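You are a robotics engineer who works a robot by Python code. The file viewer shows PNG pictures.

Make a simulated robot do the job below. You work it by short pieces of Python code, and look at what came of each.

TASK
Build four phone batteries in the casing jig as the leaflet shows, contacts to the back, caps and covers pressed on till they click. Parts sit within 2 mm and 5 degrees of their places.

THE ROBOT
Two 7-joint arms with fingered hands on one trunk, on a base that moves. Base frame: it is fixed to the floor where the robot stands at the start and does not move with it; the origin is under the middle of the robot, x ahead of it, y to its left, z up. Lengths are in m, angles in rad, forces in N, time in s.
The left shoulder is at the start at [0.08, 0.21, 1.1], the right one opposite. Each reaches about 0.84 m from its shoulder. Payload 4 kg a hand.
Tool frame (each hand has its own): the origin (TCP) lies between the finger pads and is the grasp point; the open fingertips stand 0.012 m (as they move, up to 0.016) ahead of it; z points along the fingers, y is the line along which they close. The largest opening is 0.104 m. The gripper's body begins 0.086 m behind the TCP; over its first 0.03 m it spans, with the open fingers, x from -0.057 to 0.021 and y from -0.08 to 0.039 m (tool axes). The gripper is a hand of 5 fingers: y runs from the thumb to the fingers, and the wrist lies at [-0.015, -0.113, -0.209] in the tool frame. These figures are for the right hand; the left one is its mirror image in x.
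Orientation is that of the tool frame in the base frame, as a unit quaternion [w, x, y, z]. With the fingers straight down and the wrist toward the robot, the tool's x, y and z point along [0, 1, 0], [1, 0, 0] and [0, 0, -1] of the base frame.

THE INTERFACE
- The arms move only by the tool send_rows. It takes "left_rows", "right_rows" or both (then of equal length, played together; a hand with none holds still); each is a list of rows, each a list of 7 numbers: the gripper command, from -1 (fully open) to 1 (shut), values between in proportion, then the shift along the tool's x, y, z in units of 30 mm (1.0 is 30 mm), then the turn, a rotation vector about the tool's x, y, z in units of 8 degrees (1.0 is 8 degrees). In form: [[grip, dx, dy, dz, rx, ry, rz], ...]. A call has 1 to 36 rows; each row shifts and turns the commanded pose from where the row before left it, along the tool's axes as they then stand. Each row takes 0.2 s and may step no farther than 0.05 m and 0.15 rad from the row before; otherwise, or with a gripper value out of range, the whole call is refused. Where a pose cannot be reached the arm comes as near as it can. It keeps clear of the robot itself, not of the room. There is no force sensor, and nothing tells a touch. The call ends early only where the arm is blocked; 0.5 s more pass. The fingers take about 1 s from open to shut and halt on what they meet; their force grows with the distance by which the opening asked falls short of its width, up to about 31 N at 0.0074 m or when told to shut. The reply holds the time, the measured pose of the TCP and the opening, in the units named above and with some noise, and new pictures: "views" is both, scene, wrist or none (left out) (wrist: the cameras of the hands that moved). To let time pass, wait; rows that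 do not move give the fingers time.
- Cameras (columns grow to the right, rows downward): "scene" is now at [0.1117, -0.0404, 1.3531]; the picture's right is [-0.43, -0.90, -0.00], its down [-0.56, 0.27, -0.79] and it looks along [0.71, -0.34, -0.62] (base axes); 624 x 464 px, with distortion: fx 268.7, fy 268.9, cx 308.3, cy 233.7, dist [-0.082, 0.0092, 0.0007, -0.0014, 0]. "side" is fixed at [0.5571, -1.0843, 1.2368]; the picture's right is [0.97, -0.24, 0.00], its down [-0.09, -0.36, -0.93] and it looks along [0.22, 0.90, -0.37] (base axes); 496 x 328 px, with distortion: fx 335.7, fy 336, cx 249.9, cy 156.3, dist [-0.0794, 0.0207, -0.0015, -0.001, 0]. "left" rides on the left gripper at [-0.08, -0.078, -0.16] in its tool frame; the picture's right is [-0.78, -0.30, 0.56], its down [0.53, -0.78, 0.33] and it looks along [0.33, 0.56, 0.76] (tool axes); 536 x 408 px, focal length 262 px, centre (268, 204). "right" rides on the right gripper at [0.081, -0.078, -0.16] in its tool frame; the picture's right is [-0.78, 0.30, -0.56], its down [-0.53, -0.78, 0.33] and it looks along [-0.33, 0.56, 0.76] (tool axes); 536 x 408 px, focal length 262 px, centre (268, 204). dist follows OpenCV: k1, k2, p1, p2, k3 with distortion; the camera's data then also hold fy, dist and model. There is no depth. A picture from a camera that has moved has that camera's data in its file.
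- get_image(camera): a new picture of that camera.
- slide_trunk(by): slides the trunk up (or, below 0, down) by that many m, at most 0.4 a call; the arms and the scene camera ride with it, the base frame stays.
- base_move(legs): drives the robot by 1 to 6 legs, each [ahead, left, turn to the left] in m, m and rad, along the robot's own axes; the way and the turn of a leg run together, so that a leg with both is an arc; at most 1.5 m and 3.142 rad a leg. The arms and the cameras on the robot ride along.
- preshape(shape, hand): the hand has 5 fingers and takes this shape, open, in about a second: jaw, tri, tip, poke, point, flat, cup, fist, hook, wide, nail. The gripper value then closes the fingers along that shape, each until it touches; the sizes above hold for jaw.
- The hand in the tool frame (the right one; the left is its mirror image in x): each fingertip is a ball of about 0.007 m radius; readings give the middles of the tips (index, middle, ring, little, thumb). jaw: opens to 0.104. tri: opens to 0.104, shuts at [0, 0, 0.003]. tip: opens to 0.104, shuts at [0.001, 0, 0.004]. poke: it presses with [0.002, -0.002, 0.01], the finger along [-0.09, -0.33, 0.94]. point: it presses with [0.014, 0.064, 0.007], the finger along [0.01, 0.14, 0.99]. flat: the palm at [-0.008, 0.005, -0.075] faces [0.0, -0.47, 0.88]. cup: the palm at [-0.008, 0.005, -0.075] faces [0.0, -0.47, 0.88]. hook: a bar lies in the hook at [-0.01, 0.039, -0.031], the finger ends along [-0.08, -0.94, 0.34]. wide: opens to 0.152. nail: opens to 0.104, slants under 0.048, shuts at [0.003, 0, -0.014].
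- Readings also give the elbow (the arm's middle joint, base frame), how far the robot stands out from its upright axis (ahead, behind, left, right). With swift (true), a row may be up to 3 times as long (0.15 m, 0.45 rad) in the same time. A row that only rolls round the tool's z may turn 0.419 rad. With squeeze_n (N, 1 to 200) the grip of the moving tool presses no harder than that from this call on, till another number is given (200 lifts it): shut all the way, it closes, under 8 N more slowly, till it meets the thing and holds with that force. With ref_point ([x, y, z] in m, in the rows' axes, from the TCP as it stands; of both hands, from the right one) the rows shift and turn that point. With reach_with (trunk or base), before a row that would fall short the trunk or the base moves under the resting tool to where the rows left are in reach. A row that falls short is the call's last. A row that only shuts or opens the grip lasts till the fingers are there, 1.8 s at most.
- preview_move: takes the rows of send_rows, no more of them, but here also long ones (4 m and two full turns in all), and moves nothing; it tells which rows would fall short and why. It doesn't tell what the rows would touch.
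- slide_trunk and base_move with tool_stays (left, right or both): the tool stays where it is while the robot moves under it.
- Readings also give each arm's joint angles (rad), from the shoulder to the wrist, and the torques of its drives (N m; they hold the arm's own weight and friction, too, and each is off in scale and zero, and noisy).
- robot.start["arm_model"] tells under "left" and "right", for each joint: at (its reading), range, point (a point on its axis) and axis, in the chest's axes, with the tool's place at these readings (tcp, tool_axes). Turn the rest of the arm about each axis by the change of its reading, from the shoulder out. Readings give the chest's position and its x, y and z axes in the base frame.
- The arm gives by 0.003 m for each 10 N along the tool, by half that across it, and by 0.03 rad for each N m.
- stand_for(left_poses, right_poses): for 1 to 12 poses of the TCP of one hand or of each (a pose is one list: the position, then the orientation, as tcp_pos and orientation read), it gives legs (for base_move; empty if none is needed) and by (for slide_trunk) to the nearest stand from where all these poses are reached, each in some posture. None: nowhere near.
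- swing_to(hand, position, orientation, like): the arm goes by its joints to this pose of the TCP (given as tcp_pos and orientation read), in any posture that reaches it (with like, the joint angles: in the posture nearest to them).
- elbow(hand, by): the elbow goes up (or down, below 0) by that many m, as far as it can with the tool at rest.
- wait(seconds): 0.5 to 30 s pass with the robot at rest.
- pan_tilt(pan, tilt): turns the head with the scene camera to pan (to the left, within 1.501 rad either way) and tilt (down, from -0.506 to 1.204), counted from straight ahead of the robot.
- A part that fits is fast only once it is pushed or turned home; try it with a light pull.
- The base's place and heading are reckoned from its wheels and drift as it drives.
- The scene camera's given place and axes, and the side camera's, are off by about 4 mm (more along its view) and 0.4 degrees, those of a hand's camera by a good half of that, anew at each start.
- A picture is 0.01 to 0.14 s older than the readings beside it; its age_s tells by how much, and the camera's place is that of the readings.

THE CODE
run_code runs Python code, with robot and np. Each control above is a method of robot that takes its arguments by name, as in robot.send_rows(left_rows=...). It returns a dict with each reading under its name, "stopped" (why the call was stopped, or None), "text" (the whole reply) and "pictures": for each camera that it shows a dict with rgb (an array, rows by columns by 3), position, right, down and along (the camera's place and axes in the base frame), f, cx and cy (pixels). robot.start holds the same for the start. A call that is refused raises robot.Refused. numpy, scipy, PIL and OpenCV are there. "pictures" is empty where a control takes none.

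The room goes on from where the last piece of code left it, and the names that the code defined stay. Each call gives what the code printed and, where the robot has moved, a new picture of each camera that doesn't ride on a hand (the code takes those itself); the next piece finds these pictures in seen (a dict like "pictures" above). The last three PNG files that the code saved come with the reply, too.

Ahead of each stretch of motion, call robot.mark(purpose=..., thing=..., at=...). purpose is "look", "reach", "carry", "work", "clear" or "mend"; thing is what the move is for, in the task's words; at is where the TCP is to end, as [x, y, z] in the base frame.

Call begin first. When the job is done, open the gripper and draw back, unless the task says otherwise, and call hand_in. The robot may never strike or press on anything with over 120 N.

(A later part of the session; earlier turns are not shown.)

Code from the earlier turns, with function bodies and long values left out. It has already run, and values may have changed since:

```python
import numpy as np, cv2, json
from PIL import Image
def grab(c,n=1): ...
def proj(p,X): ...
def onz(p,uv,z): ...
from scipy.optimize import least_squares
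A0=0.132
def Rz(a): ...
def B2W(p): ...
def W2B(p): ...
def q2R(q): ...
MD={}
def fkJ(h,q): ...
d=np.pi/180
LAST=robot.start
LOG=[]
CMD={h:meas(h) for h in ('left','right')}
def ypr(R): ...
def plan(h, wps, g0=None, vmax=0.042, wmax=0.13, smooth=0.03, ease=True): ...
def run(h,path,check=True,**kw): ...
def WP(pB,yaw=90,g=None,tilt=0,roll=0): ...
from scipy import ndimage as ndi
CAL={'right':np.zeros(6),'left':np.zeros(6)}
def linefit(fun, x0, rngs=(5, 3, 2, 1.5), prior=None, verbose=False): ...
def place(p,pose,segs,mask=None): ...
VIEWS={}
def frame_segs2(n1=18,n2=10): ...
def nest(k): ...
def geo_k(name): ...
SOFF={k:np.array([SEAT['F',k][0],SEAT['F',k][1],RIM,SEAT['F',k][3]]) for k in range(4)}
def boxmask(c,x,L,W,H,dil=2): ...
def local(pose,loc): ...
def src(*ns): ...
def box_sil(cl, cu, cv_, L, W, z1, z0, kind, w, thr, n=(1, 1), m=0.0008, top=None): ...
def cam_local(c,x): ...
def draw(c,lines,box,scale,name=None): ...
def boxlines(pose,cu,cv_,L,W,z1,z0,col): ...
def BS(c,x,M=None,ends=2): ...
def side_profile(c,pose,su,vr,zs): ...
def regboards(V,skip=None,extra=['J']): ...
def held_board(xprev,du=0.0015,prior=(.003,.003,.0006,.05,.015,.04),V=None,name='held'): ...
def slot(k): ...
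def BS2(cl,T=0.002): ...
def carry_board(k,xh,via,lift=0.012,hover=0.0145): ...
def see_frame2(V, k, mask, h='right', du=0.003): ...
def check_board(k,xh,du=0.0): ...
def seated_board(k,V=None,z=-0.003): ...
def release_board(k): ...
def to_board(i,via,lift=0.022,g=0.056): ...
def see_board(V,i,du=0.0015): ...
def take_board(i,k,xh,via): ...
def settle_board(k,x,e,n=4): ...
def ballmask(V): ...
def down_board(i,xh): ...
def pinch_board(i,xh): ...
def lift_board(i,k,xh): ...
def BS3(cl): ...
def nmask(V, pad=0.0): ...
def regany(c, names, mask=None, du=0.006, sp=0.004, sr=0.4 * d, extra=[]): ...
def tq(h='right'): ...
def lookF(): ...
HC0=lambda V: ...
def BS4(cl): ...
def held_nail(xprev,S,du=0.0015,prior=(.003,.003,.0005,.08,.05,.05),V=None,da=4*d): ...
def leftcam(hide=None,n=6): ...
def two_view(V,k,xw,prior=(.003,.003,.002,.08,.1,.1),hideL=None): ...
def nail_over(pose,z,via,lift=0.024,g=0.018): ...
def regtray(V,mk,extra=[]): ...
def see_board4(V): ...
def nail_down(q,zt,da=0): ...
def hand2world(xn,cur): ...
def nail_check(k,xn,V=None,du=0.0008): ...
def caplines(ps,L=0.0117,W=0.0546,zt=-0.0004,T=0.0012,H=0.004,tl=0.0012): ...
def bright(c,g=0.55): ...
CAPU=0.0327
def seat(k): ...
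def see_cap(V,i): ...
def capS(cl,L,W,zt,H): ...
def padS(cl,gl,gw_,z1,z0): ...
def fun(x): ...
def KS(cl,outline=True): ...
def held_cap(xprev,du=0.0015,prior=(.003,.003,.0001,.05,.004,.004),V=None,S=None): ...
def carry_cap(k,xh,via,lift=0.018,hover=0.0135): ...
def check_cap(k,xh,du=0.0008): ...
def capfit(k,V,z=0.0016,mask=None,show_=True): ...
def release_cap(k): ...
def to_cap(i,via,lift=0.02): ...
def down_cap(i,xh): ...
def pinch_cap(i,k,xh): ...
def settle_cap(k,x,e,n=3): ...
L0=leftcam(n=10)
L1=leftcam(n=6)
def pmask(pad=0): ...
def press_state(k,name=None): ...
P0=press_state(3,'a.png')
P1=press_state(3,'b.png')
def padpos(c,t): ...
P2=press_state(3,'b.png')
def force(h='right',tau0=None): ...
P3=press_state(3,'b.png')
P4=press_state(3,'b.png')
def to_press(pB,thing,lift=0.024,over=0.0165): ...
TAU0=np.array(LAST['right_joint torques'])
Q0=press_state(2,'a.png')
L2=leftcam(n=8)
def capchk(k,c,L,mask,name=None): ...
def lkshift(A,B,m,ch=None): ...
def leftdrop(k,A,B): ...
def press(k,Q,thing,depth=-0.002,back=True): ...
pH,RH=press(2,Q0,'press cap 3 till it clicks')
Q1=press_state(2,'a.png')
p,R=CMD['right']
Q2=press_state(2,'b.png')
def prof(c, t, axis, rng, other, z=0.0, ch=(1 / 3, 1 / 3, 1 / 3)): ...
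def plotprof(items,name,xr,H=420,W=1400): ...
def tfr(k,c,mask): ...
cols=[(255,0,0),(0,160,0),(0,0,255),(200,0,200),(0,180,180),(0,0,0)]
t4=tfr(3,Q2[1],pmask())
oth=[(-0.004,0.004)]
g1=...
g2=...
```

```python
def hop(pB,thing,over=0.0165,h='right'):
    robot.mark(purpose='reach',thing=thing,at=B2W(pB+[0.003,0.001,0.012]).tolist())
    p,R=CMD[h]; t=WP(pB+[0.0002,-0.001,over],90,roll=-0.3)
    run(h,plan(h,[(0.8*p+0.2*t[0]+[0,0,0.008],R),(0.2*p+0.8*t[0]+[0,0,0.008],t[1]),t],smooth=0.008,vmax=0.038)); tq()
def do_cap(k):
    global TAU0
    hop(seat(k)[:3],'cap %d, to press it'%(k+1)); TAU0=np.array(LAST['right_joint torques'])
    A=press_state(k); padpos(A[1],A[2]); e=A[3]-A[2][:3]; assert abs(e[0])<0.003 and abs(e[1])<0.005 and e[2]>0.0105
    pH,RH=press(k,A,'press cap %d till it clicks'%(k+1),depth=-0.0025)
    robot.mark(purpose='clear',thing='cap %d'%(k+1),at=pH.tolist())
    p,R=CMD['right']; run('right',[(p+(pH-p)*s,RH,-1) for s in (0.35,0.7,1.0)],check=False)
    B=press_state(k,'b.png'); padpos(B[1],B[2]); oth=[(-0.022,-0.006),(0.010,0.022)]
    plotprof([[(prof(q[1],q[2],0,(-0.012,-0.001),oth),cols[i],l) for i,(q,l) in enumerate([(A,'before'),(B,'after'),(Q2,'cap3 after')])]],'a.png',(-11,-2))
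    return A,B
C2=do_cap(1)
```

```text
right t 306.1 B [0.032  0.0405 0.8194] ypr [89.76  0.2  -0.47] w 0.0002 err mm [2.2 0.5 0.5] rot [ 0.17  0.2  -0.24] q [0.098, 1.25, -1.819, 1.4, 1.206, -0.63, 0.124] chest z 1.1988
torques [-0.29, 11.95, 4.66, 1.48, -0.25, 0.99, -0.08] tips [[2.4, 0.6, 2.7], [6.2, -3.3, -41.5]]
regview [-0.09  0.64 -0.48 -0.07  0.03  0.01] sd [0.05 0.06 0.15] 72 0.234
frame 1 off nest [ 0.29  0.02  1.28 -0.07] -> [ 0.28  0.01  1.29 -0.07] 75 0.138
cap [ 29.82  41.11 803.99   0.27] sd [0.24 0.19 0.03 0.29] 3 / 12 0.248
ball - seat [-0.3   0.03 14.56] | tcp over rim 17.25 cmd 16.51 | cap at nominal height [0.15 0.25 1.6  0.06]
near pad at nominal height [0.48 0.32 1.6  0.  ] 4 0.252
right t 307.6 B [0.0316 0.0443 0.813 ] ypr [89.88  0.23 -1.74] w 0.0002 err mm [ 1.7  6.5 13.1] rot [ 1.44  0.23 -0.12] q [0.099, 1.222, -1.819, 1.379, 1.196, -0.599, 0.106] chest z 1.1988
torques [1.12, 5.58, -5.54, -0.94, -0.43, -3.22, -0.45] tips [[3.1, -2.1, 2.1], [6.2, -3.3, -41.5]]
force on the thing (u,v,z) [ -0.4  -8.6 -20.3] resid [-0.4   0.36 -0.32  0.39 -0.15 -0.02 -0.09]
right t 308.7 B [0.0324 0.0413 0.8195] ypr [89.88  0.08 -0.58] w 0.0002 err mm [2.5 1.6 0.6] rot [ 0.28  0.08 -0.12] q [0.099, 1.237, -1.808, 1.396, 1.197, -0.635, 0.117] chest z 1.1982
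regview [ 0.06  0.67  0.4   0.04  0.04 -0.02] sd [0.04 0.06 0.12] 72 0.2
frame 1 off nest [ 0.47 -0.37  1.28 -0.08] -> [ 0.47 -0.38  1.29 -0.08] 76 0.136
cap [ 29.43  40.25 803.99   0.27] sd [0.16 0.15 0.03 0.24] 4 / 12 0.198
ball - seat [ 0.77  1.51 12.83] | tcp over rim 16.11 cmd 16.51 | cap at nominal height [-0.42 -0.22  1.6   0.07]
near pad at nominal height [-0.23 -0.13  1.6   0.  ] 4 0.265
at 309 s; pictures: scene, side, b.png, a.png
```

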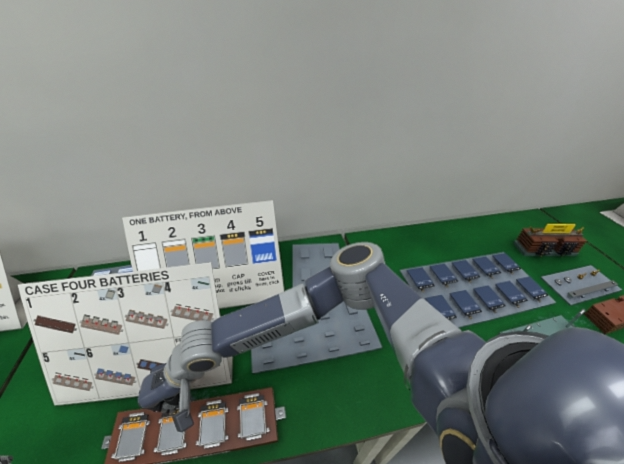

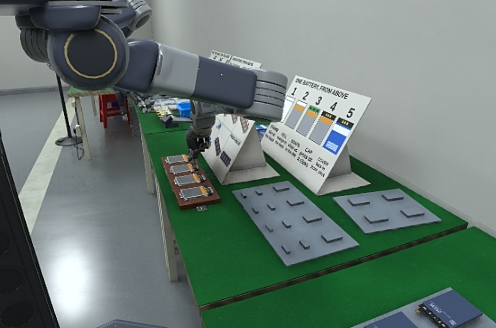

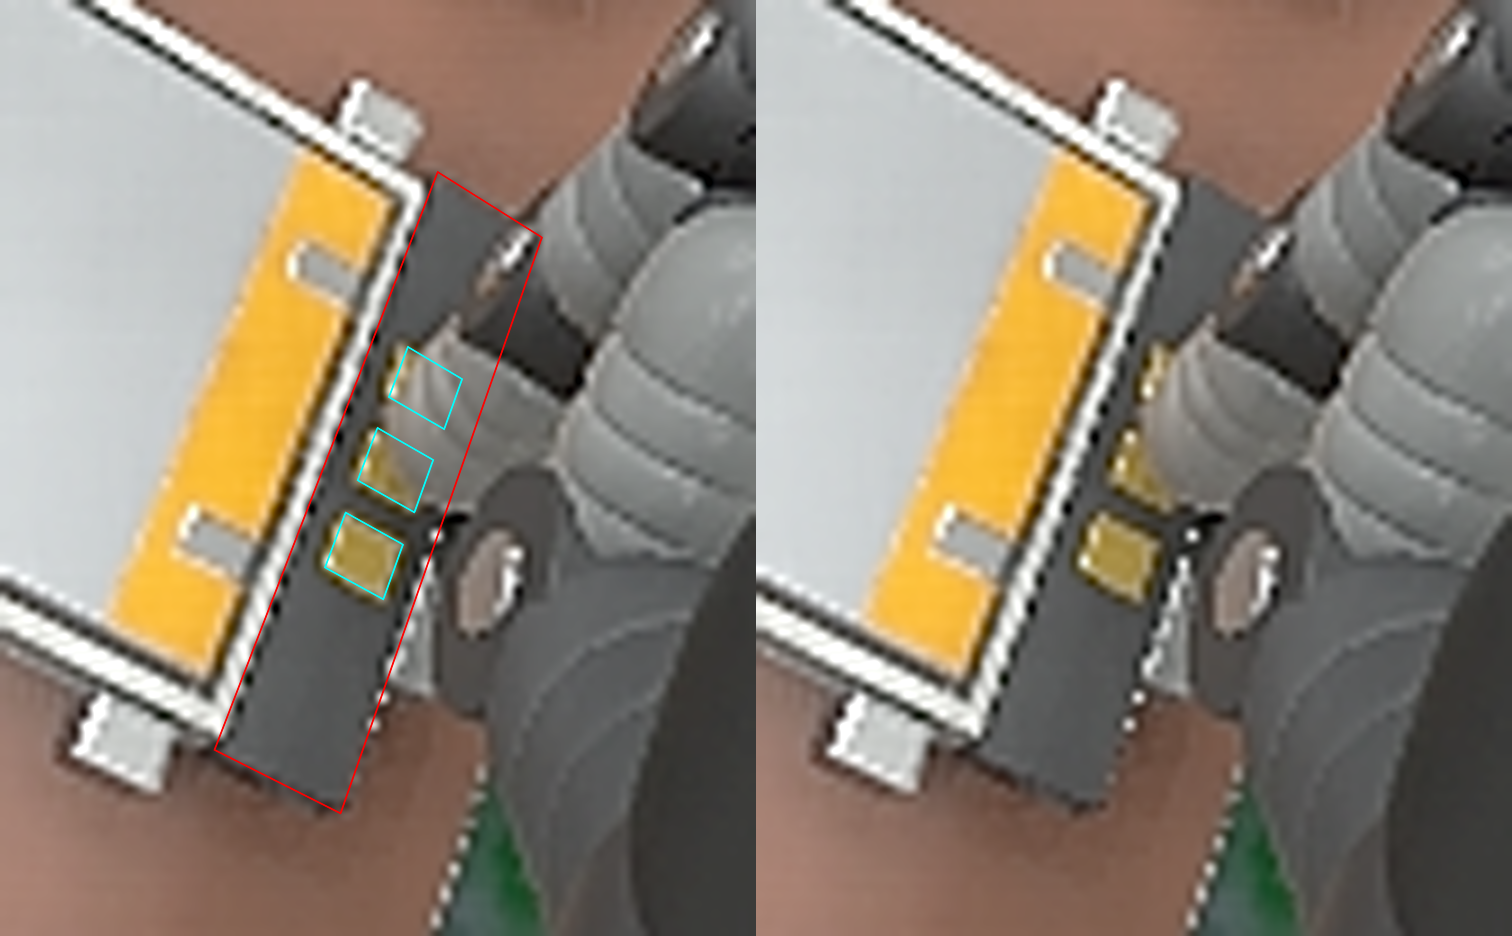

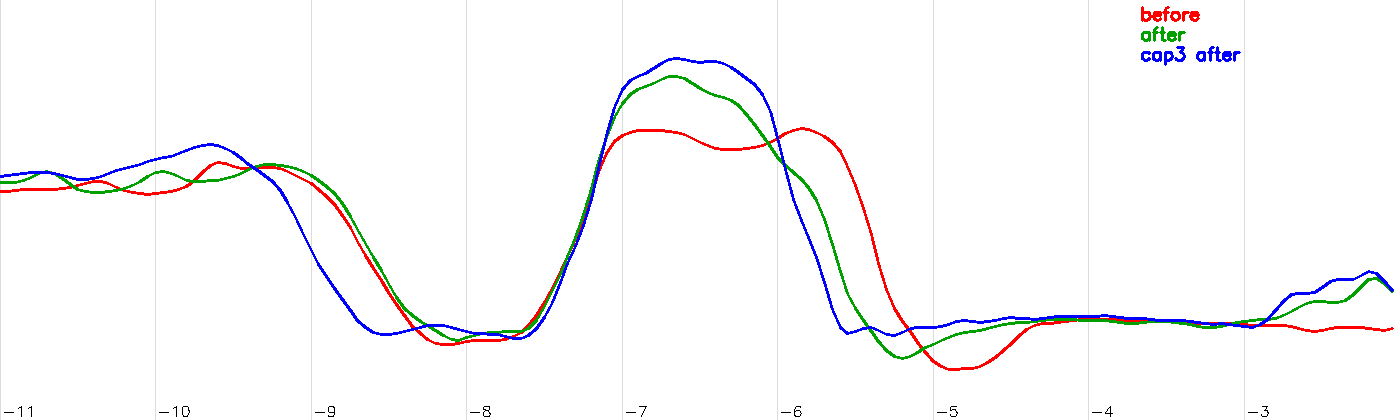

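```python
C1=do_cap(0)
```

```text
right t 309.9 B [0.0319 0.1268 0.8183] ypr [89.88  0.2  -0.47] w 0.0002 err mm [ 2.9  2.  -0.6] rot [ 0.17  0.2  -0.12] q [-0.206, 1.241, -1.71, 1.047, 1.344, -0.635, 0.003] chest z 1.2009
torques [0.01, 14.82, 4.14, 1.72, -0.2, 0.99, 0.0] tips [[1.4, 1.5, 3.3], [6.2, -3.3, -41.5]]
regview [ 1.2   0.05  0.05 -0.03 -0.01  0.  ] sd [0.03 0.03 0.09] 40 0.12
frame 0 off nest [-0.17 -0.16  1.29 -0.1 ] -> [-0.17 -0.16  1.3  -0.1 ] 76 0.092
cap [ 28.53 126.01 804.     0.18] sd [0.41 0.22 0.04 0.32] 3 / 12 0.282
ball - seat [-0.44  1.9  12.76] | tcp over rim 16.04 cmd 16.5 | cap at nominal height [-0.28  0.29  1.6   0.  ]
near pad at nominal height [-0.28  0.33  1.6   0.  ] 4 0.178
right t 311.2 B [0.0313 0.1277 0.8134] ypr [89.65  0.13 -1.62] w 0.0002 err mm [ 2.1  6.2 13.5] rot [ 1.32  0.12 -0.35] q [-0.202, 1.215, -1.703, 1.033, 1.337, -0.606, -0.017] chest z 1.2016
torques [-0.42, 3.88, -3.87, -0.45, -0.36, -2.45, -0.37] tips [[3.2, -2.3, 1.4], [6.2, -3.3, -41.5]]
force on the thing (u,v,z) [ -1.5  -3.2 -22.5] resid [-0.38  0.    0.39 -0.23 -0.02 -0.08 -0.17]
right t 312.1 B [0.0314 0.1236 0.818 ] ypr [89.76  0.2  -0.47] w 0.0002 err mm [ 2.2  0.1 -0.9] rot [ 0.17  0.2  -0.24] q [-0.194, 1.232, -1.7, 1.063, 1.321, -0.641, 0.009] chest z 1.202
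regview [ 1.27  0.13 -0.4  -0.07 -0.05 -0.01] sd [0.03 0.03 0.07] 40 0.095
frame 0 off nest [-0.21 -0.66  1.27 -0.24] -> [-0.22 -0.66  1.29 -0.24] 76 0.095
cap [ 28.14 124.99 803.99   0.04] sd [0.06 0.08 0.01 0.11] 3 / 12 0.002
ball - seat [-0.54 -0.12 12.05] | tcp over rim 16.52 cmd 16.51 | cap at nominal height [-0.62 -0.15  1.6   0.  ]
near pad at nominal height [-0.45 -0.08  1.6  -0.  ] 4 0.225
at 312 s; pictures: scene, side, b.png, a.png
```

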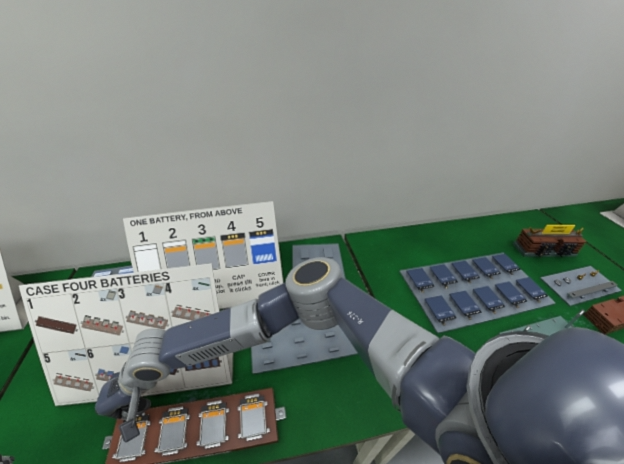

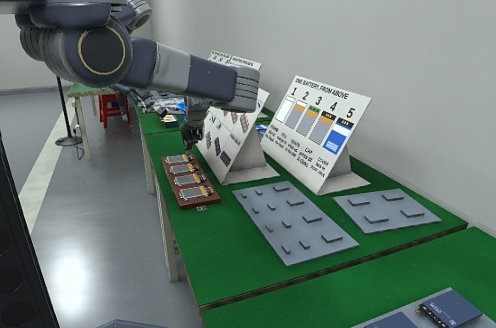

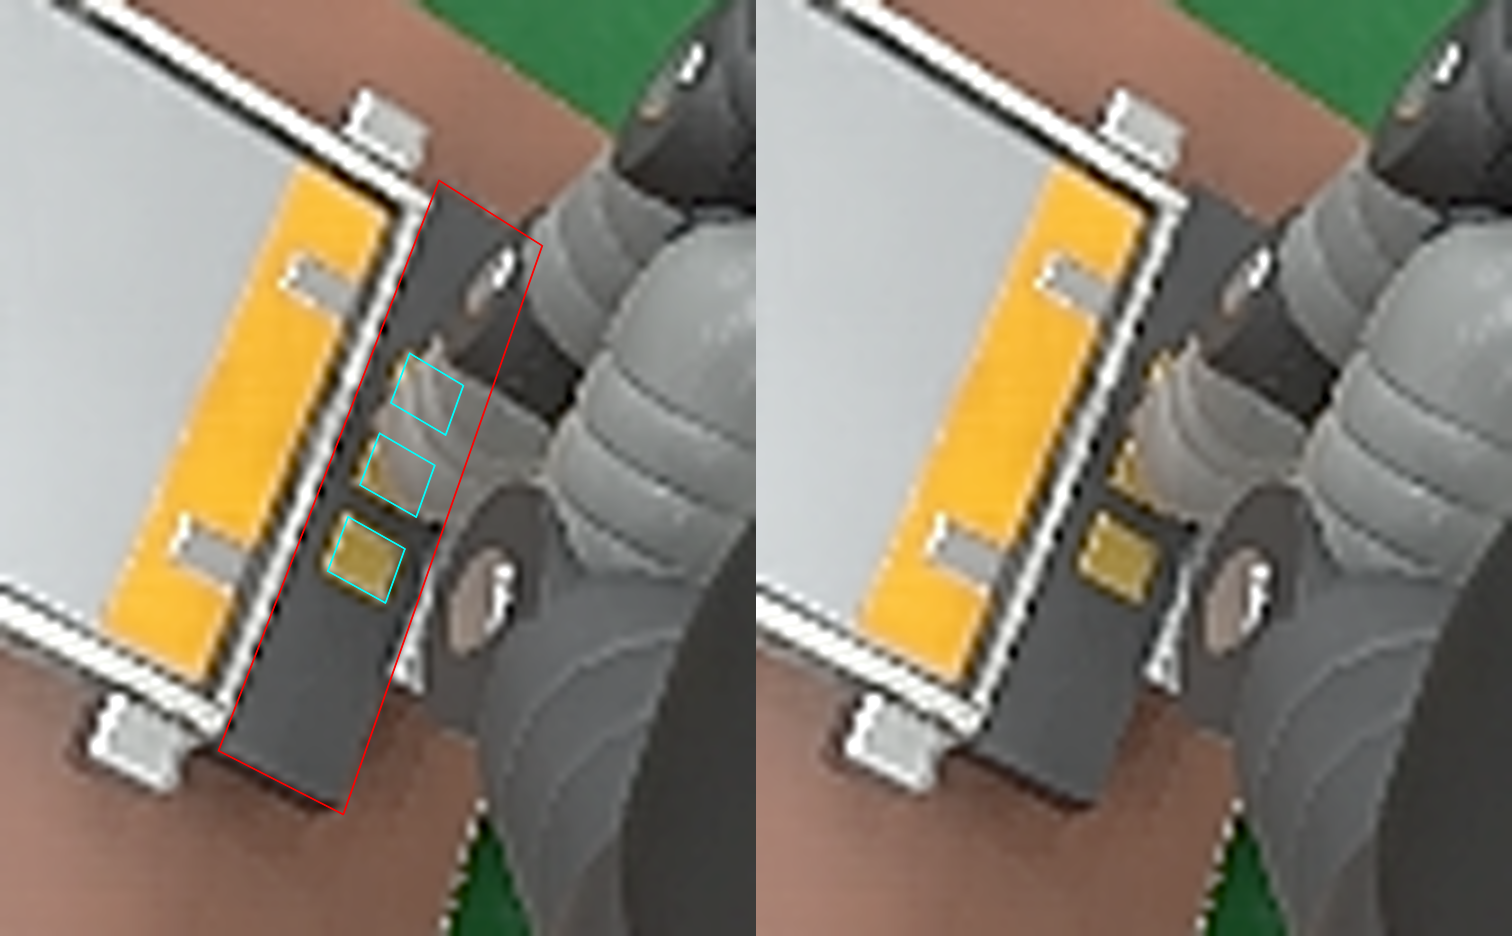

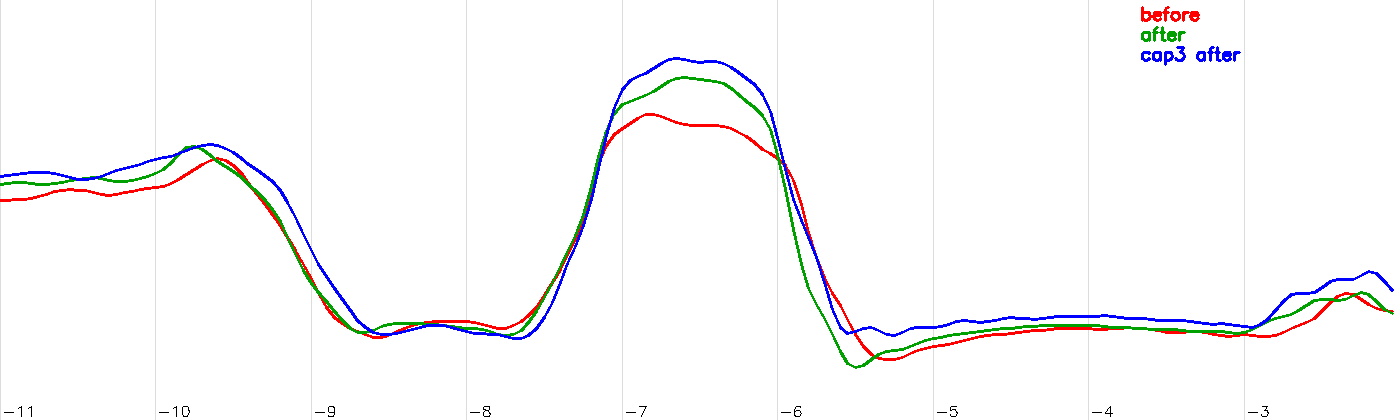

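```python
SOFF_old=[s.copy() for s in (SOFF if isinstance(SOFF,list) else [SOFF[k] for k in range(4)])]; print(type(SOFF),SOFF_old)
for k,(a,b,c_) in enumerate([(-0.22,-0.66,-0.24),(0.47,-0.38,-0.08),(-0.55,0.39,-0.01),(-0.3,0.25,-0.1)]): SOFF[k]=np.array([a*1e-3,b*1e-3,0.0013,c_*d])
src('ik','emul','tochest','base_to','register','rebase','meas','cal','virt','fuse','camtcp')
print(CAL)
last=None
for r in LOG:
    if 'robot x, y, heading' not in r: continue
    b=r['robot x, y, heading']; key=(round(b[0],2),round(b[1],2),round(b[2],2),round(r['chest position'][2],1))
    if key!=last: print(r['time'],W2B([b[0],b[1],0])[:2].round(3),round((b[2]-A0)/d,1),r['chest position'][2],W2B(r['right_tcp_pos']).round(3)); last=key
```

```text
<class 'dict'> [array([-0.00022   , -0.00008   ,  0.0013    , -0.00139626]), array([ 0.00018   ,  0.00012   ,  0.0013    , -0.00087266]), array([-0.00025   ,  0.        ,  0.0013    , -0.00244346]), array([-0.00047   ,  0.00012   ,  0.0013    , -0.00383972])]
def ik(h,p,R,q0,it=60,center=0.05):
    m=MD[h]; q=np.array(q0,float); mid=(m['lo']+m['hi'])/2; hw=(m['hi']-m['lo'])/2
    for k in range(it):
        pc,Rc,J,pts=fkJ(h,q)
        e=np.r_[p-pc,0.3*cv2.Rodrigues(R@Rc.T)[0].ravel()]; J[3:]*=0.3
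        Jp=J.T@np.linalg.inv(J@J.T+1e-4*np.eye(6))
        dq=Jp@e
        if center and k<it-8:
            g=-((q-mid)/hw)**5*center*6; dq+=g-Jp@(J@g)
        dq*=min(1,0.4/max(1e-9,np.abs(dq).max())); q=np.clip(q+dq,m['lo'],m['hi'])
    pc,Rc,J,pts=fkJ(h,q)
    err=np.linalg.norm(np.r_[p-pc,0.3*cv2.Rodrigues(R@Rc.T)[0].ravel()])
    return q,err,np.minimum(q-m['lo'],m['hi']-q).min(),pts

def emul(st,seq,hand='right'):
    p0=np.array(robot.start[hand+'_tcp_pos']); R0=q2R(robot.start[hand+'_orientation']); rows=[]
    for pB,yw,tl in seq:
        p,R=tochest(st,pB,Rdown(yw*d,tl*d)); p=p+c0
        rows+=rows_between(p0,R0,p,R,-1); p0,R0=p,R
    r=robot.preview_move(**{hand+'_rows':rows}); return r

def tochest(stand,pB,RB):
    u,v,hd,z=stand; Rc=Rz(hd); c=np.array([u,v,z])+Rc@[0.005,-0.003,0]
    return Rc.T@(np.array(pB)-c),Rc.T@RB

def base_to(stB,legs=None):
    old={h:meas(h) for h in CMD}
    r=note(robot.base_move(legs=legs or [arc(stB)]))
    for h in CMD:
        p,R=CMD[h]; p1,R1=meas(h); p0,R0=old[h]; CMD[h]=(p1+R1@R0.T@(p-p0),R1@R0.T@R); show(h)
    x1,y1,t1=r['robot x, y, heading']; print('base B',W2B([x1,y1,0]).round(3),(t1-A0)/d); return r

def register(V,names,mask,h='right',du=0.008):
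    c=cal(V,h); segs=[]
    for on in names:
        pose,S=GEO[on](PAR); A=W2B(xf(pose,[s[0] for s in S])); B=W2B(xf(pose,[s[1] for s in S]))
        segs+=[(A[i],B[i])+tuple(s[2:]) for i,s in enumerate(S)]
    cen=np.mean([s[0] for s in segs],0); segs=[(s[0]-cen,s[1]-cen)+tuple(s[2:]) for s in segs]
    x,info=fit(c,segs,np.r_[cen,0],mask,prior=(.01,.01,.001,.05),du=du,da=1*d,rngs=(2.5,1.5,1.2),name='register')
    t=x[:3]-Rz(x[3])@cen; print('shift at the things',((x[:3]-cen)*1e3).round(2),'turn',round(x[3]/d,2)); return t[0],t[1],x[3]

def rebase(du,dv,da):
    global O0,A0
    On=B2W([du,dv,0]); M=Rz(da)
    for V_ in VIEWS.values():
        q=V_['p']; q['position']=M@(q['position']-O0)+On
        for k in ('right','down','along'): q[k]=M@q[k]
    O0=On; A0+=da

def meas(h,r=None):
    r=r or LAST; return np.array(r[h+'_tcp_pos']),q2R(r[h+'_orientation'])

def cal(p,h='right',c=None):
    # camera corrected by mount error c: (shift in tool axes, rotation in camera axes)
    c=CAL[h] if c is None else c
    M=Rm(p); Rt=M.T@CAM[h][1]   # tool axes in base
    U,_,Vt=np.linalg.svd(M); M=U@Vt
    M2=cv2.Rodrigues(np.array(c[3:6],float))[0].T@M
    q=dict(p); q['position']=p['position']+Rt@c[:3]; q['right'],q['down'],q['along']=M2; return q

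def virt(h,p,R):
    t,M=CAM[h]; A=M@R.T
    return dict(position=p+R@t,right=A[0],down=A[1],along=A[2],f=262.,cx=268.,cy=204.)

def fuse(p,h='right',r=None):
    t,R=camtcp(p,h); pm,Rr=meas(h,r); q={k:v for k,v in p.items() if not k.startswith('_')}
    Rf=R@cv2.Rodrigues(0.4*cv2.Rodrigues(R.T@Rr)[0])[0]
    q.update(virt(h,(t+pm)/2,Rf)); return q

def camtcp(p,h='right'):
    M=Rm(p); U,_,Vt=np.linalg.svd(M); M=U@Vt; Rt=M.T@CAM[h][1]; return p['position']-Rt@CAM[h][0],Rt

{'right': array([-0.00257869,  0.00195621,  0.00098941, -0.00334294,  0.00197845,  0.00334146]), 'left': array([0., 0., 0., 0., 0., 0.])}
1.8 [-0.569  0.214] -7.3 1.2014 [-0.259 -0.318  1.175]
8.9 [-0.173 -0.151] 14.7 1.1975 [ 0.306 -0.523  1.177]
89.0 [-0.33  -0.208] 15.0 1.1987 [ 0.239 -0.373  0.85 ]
at 312 s; pictures: none, as the robot has not moved
```

```python
for r in LOG:
    if 'right_tcp_pos' in r and 8<r['time']<90:
        p=W2B(r['right_tcp_pos'])
        if (p[2]<0.81): print(r['time'],p.round(3),ypr(q2R(r['right_orientation'])).round(0),r['right_joint angles'],W2B(r['right_elbow']).round(3),r['chest position'][2])
print({h:(MD[h]['lo'].round(2).tolist(),MD[h]['hi'].round(2).tolist()) for h in MD}); print(fkJ('left',np.array(LAST['left_joint angles']))[3].round(3))
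print(list(VIEWS.keys()))
S0=robot.start['pictures']['scene']; Image.fromarray(S0['rgb']).resize((1248,928),Image.LANCZOS).save('a.png')
Lf=grab('left',4); Image.fromarray(Lf['rgb'].astype(np.uint8)).resize((1072,816),Image.LANCZOS).save('b.png')
Rf=grab('right',4); Image.fromarray(Rf['rgb'].astype(np.uint8)).resize((1072,816),Image.LANCZOS).save('c.png')
```

```text
15.2 [ 0.495 -0.338  0.805] [81.  0.  0.] [0.668, 1.112, -0.944, 0.452, 1.485, -1.374, -1.593] [ 0.194 -0.454  1.053] 1.1969
16.3 [ 0.493 -0.338  0.806] [82.  0.  0.] [0.668, 1.112, -0.944, 0.454, 1.485, -1.375, -1.592] [ 0.193 -0.455  1.052] 1.1969
18.7 [ 0.496 -0.332  0.808] [81. -0.  0.] [0.674, 1.101, -0.93, 0.496, 1.461, -1.367, -1.559] [ 0.189 -0.455  1.051] 1.197
20.2 [ 0.496 -0.332  0.808] [81. -0.  0.] [0.672, 1.098, -0.93, 0.494, 1.461, -1.365, -1.56] [ 0.189 -0.457  1.048] 1.1969
21.3 [ 0.494 -0.34   0.802] [86.  0. -0.] [0.614, 1.145, -0.911, 0.333, 1.485, -1.417, -1.716] [ 0.199 -0.444  1.059] 1.1969
22.4 [ 0.494 -0.34   0.802] [86.  0. -0.] [0.614, 1.145, -0.913, 0.333, 1.485, -1.417, -1.714] [ 0.199 -0.444  1.059] 1.1969
30.8 [-0.011  0.13   0.809] [90. -0. -0.] [1.169, -0.49, -2.07, 1.59, -0.15, -1.232, -0.483] [-0.139 -0.239  0.927] 1.1972
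31.5 [-0.008  0.127  0.809] [90.  0. -0.] [1.18, -0.49, -2.065, 1.59, -0.129, -1.239, -0.504] [-0.139 -0.24   0.928] 1.1972
32.8 [-0.008  0.128  0.809] [90.  0. -0.] [1.182, -0.49, -2.065, 1.59, -0.129, -1.239, -0.504] [-0.139 -0.24   0.928] 1.1972
39.4 [ 0.479 -0.42   0.803] [82. -0. -0.] [0.808, 1.262, -1.649, 0.349, 2.201, -1.34, -1.798] [ 0.191 -0.501  1.108] 1.1959
40.5 [ 0.479 -0.42   0.803] [82. -0. -0.] [0.81, 1.262, -1.649, 0.351, 2.203, -1.34, -1.798] [ 0.191 -0.501  1.108] 1.1959
46.0 [-0.01   0.044  0.808] [90.  0.  0.] [0.73, -0.134, -1.777, 1.881, 0.054, -1.288, -0.307] [-0.086 -0.334  0.899] 1.1983
46.5 [-0.01   0.044  0.808] [90. -0. -0.] [0.726, -0.131, -1.775, 1.88, 0.056, -1.279, -0.304] [-0.083 -0.336  0.902] 1.198
53.3 [ 0.277 -0.35   0.8  ] [114.  19. -10.] [1.023, 1.253, -1.937, 0.967, 2.26, -1.553, -1.768] [ 0.15  -0.547  1.112] 1.1978
54.0 [ 0.279 -0.35   0.8  ] [114.  19. -10.] [1.023, 1.253, -1.936, 0.965, 2.258, -1.555, -1.768] [ 0.15  -0.547  1.112] 1.1978
55.1 [ 0.279 -0.35   0.8  ] [114.  19. -10.] [1.023, 1.253, -1.936, 0.965, 2.258, -1.555, -1.768] [ 0.15  -0.547  1.112] 1.1978
62.0 [-0.007  0.044  0.809] [92.  4. -1.] [0.281, 0.236, -1.51, 1.874, 0.328, -1.215, -0.021] [ 0.025 -0.356  0.906] 1.1984
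62.7 [-0.007  0.042  0.81 ] [92.  4. -1.] [0.297, 0.229, -1.52, 1.878, 0.325, -1.216, -0.028] [ 0.022 -0.36   0.903] 1.1984
70.6 [ 0.382 -0.407  0.801] [81.  0. -0.] [1.22, 1.299, -1.88, 1.058, 2.183, -1.072, -1.583] [ 0.109 -0.582  1.124] 1.2002
71.7 [ 0.382 -0.407  0.801] [81.  0.  0.] [1.22, 1.299, -1.88, 1.056, 2.183, -1.072, -1.583] [ 0.109 -0.582  1.124] 1.2002
77.6 [-0.01  -0.043  0.809] [91. -0. -1.] [0.904, 0.515, -2.302, 2.131, 0.23, -1.117, 0.23] [ 0.075 -0.444  0.945] 1.1978
79.1 [-0.01  -0.043  0.809] [91. -0. -1.] [0.904, 0.515, -2.302, 2.131, 0.23, -1.117, 0.23] [ 0.075 -0.444  0.945] 1.1978
83.8 [ 0.396 -0.319  0.799] [58.  0.  0.] [1.157, 1.361, -2.012, 1.36, 1.969, -0.576, -0.843] [ 0.125 -0.576  1.143] 1.1978
85.7 [ 0.396 -0.317  0.799] [58.  0.  0.] [1.159, 1.363, -2.014, 1.363, 1.967, -0.574, -0.841] [ 0.124 -0.575  1.143] 1.1978
{'left': ([-1.87, -1.15, -2.57, 0.03, -2.86, -2.01, -3.0], [1.87, 2.16, 2.57, 2.57, 2.86, 2.01, 3.0]), 'right': ([-1.87, -1.15, -2.57, 0.03, -2.86, -2.01, -3.0], [1.87, 2.16, 2.57, 2.57, 2.86, 2.01, 3.0])}
[[ 0.077  0.212  0.07 ]
 [ 0.078  0.212 -0.   ]
 [ 0.153  0.259  0.018]
 [ 0.334  0.352  0.073]
 [ 0.298  0.419  0.01 ]
 [ 0.259  0.578 -0.112]
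 [ 0.284  0.525 -0.15 ]]
['v1', 'v2', 'v3', 'v4', 'v8', 'j1', 'j2', 'k1', 'k7', 'c1']
at 312 s; pictures: a.png, b.png, c.png
```

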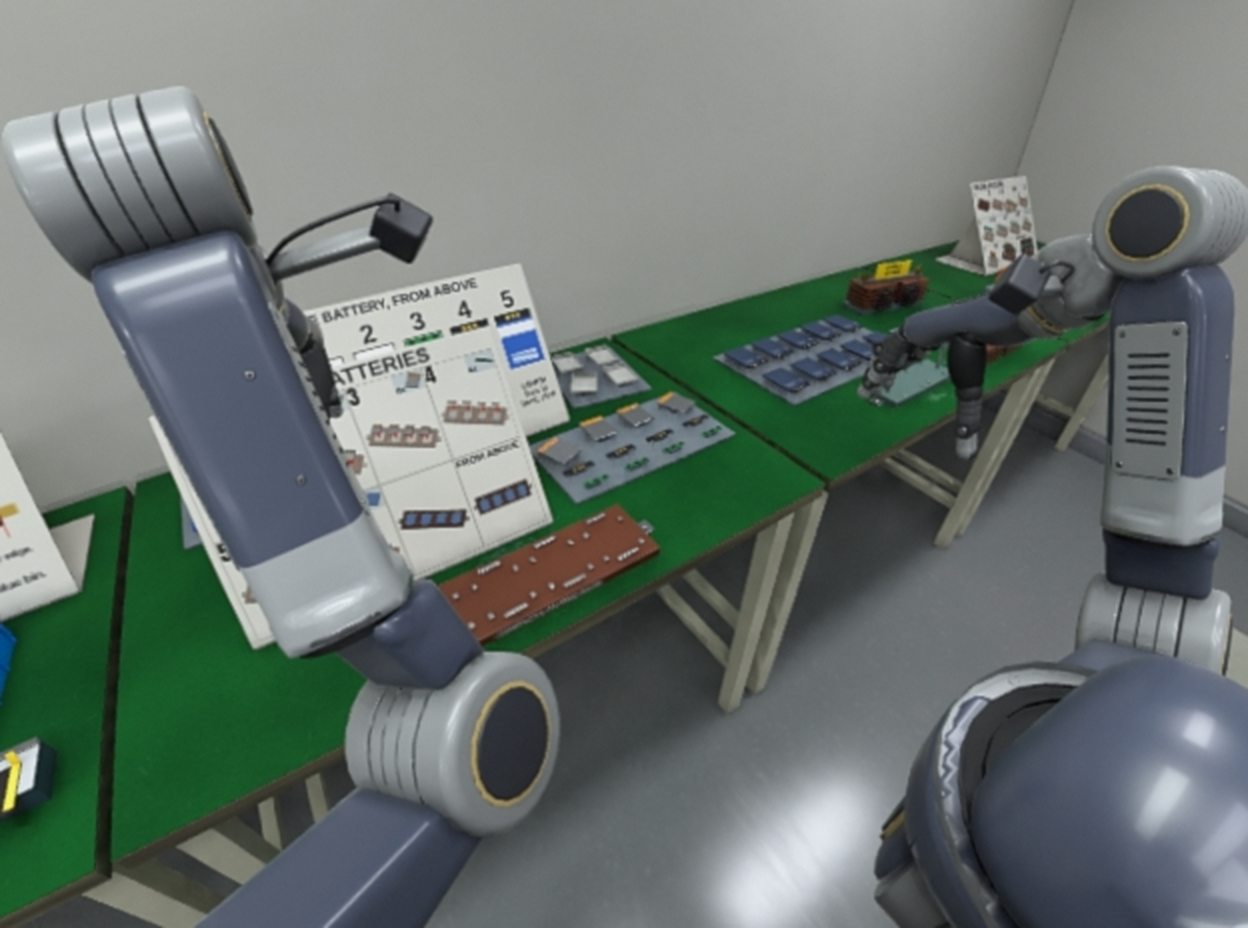

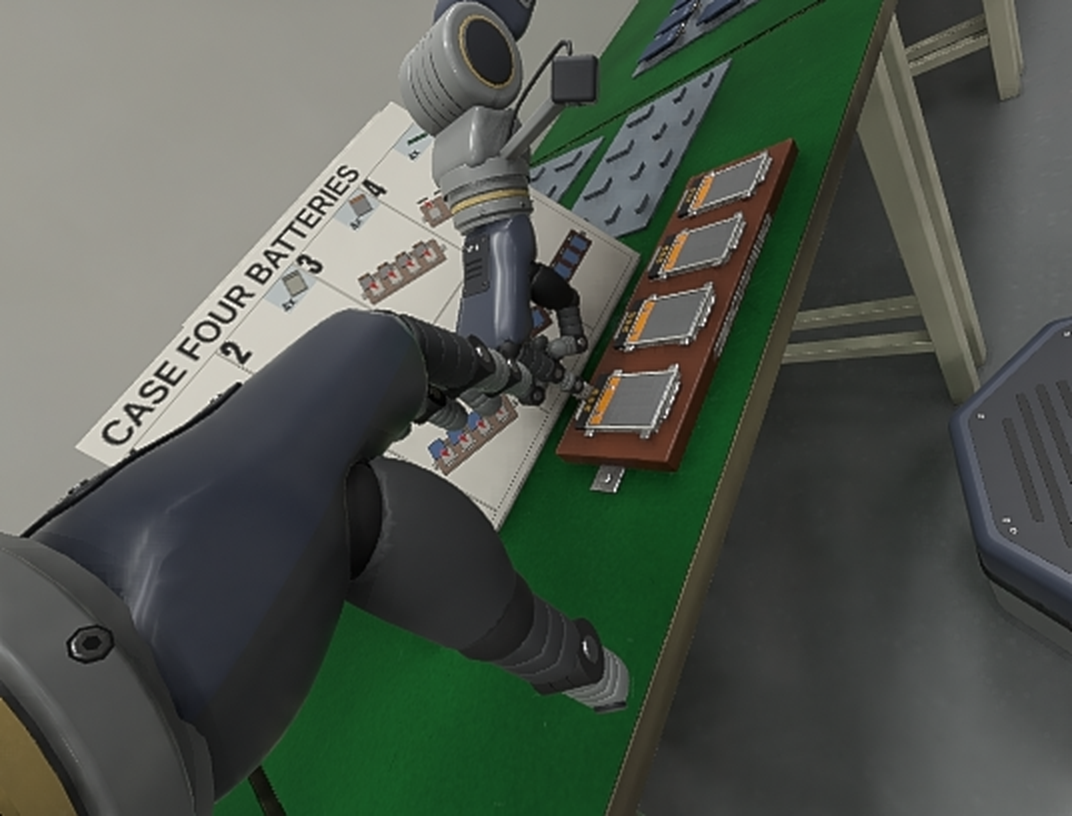

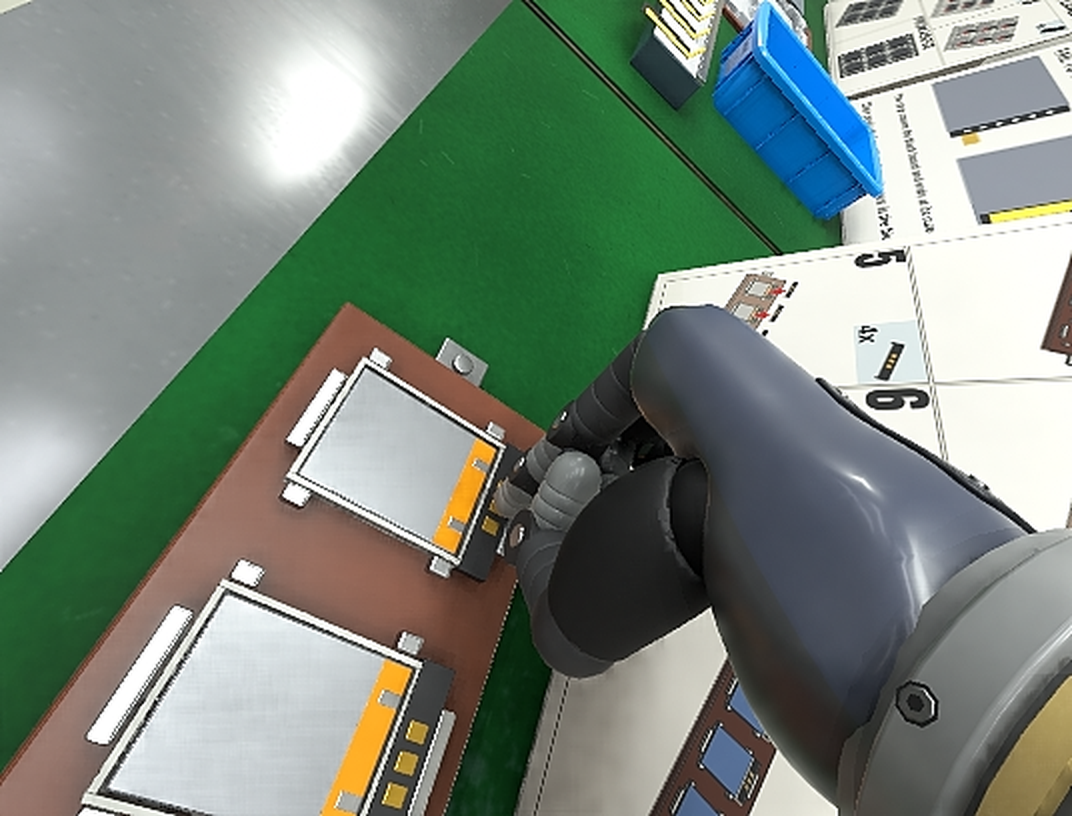

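```python
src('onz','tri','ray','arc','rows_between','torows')
cR=C1[1][1]
def B_on(c,uv,z=0.7805): return W2B(np.ravel(onz(c,[uv],z))).round(3)
for n,uv in dict(leaflet3_corner=(82,592),prop=(92,517),l1_bl=(254,648),seam_front=(105,868),seam_back=(131,487),tray=(186,546),box=(50,793)).items(): print(n,B_on(S0,np.array(uv)/2))
for n,uv in dict(bin_a=(823,219),bin_b=(716,100),l1_bl=(655,274),box=(678,108),l3=(842,240)).items(): print(n,B_on(cR,np.array(uv)/2))
Sd=grab('side',6); Image.fromarray(draw(bright(Sd,0.8),[],(120,30,400,220),6)).save('a.png')
Sc=grab('scene',6); Image.fromarray(draw(bright(Sc,0.8),[],(0,190,300,464),5)).save('b.png')
```

```text
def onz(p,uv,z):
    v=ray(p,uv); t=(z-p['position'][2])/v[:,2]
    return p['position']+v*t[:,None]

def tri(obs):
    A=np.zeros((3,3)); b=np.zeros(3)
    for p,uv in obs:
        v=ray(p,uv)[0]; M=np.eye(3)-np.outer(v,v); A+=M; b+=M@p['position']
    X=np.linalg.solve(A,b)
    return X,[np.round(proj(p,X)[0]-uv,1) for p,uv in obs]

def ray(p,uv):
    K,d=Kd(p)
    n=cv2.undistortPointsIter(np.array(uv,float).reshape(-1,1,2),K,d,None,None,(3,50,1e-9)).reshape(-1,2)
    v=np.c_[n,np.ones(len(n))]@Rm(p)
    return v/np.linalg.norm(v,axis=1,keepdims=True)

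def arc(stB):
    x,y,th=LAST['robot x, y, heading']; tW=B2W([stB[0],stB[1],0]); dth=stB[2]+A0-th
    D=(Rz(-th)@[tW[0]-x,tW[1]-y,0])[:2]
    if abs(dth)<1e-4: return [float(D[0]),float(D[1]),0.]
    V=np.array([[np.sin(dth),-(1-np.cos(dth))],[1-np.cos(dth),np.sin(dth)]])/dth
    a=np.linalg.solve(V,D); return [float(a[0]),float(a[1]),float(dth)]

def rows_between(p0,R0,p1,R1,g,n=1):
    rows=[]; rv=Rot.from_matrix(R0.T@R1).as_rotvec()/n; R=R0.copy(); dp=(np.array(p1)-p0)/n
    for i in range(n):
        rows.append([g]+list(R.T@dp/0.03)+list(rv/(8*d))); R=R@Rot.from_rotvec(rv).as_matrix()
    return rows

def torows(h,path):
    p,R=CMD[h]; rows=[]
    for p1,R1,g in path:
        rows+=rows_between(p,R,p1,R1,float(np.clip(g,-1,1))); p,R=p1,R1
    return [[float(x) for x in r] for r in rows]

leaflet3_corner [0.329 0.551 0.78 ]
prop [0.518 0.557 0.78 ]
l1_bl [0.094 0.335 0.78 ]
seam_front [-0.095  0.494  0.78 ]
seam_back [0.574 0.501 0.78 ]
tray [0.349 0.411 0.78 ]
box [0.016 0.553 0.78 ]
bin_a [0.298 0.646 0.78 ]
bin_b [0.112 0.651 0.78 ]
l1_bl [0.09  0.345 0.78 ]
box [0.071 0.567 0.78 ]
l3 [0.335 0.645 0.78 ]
at 312 s; pictures: a.png, b.png
```

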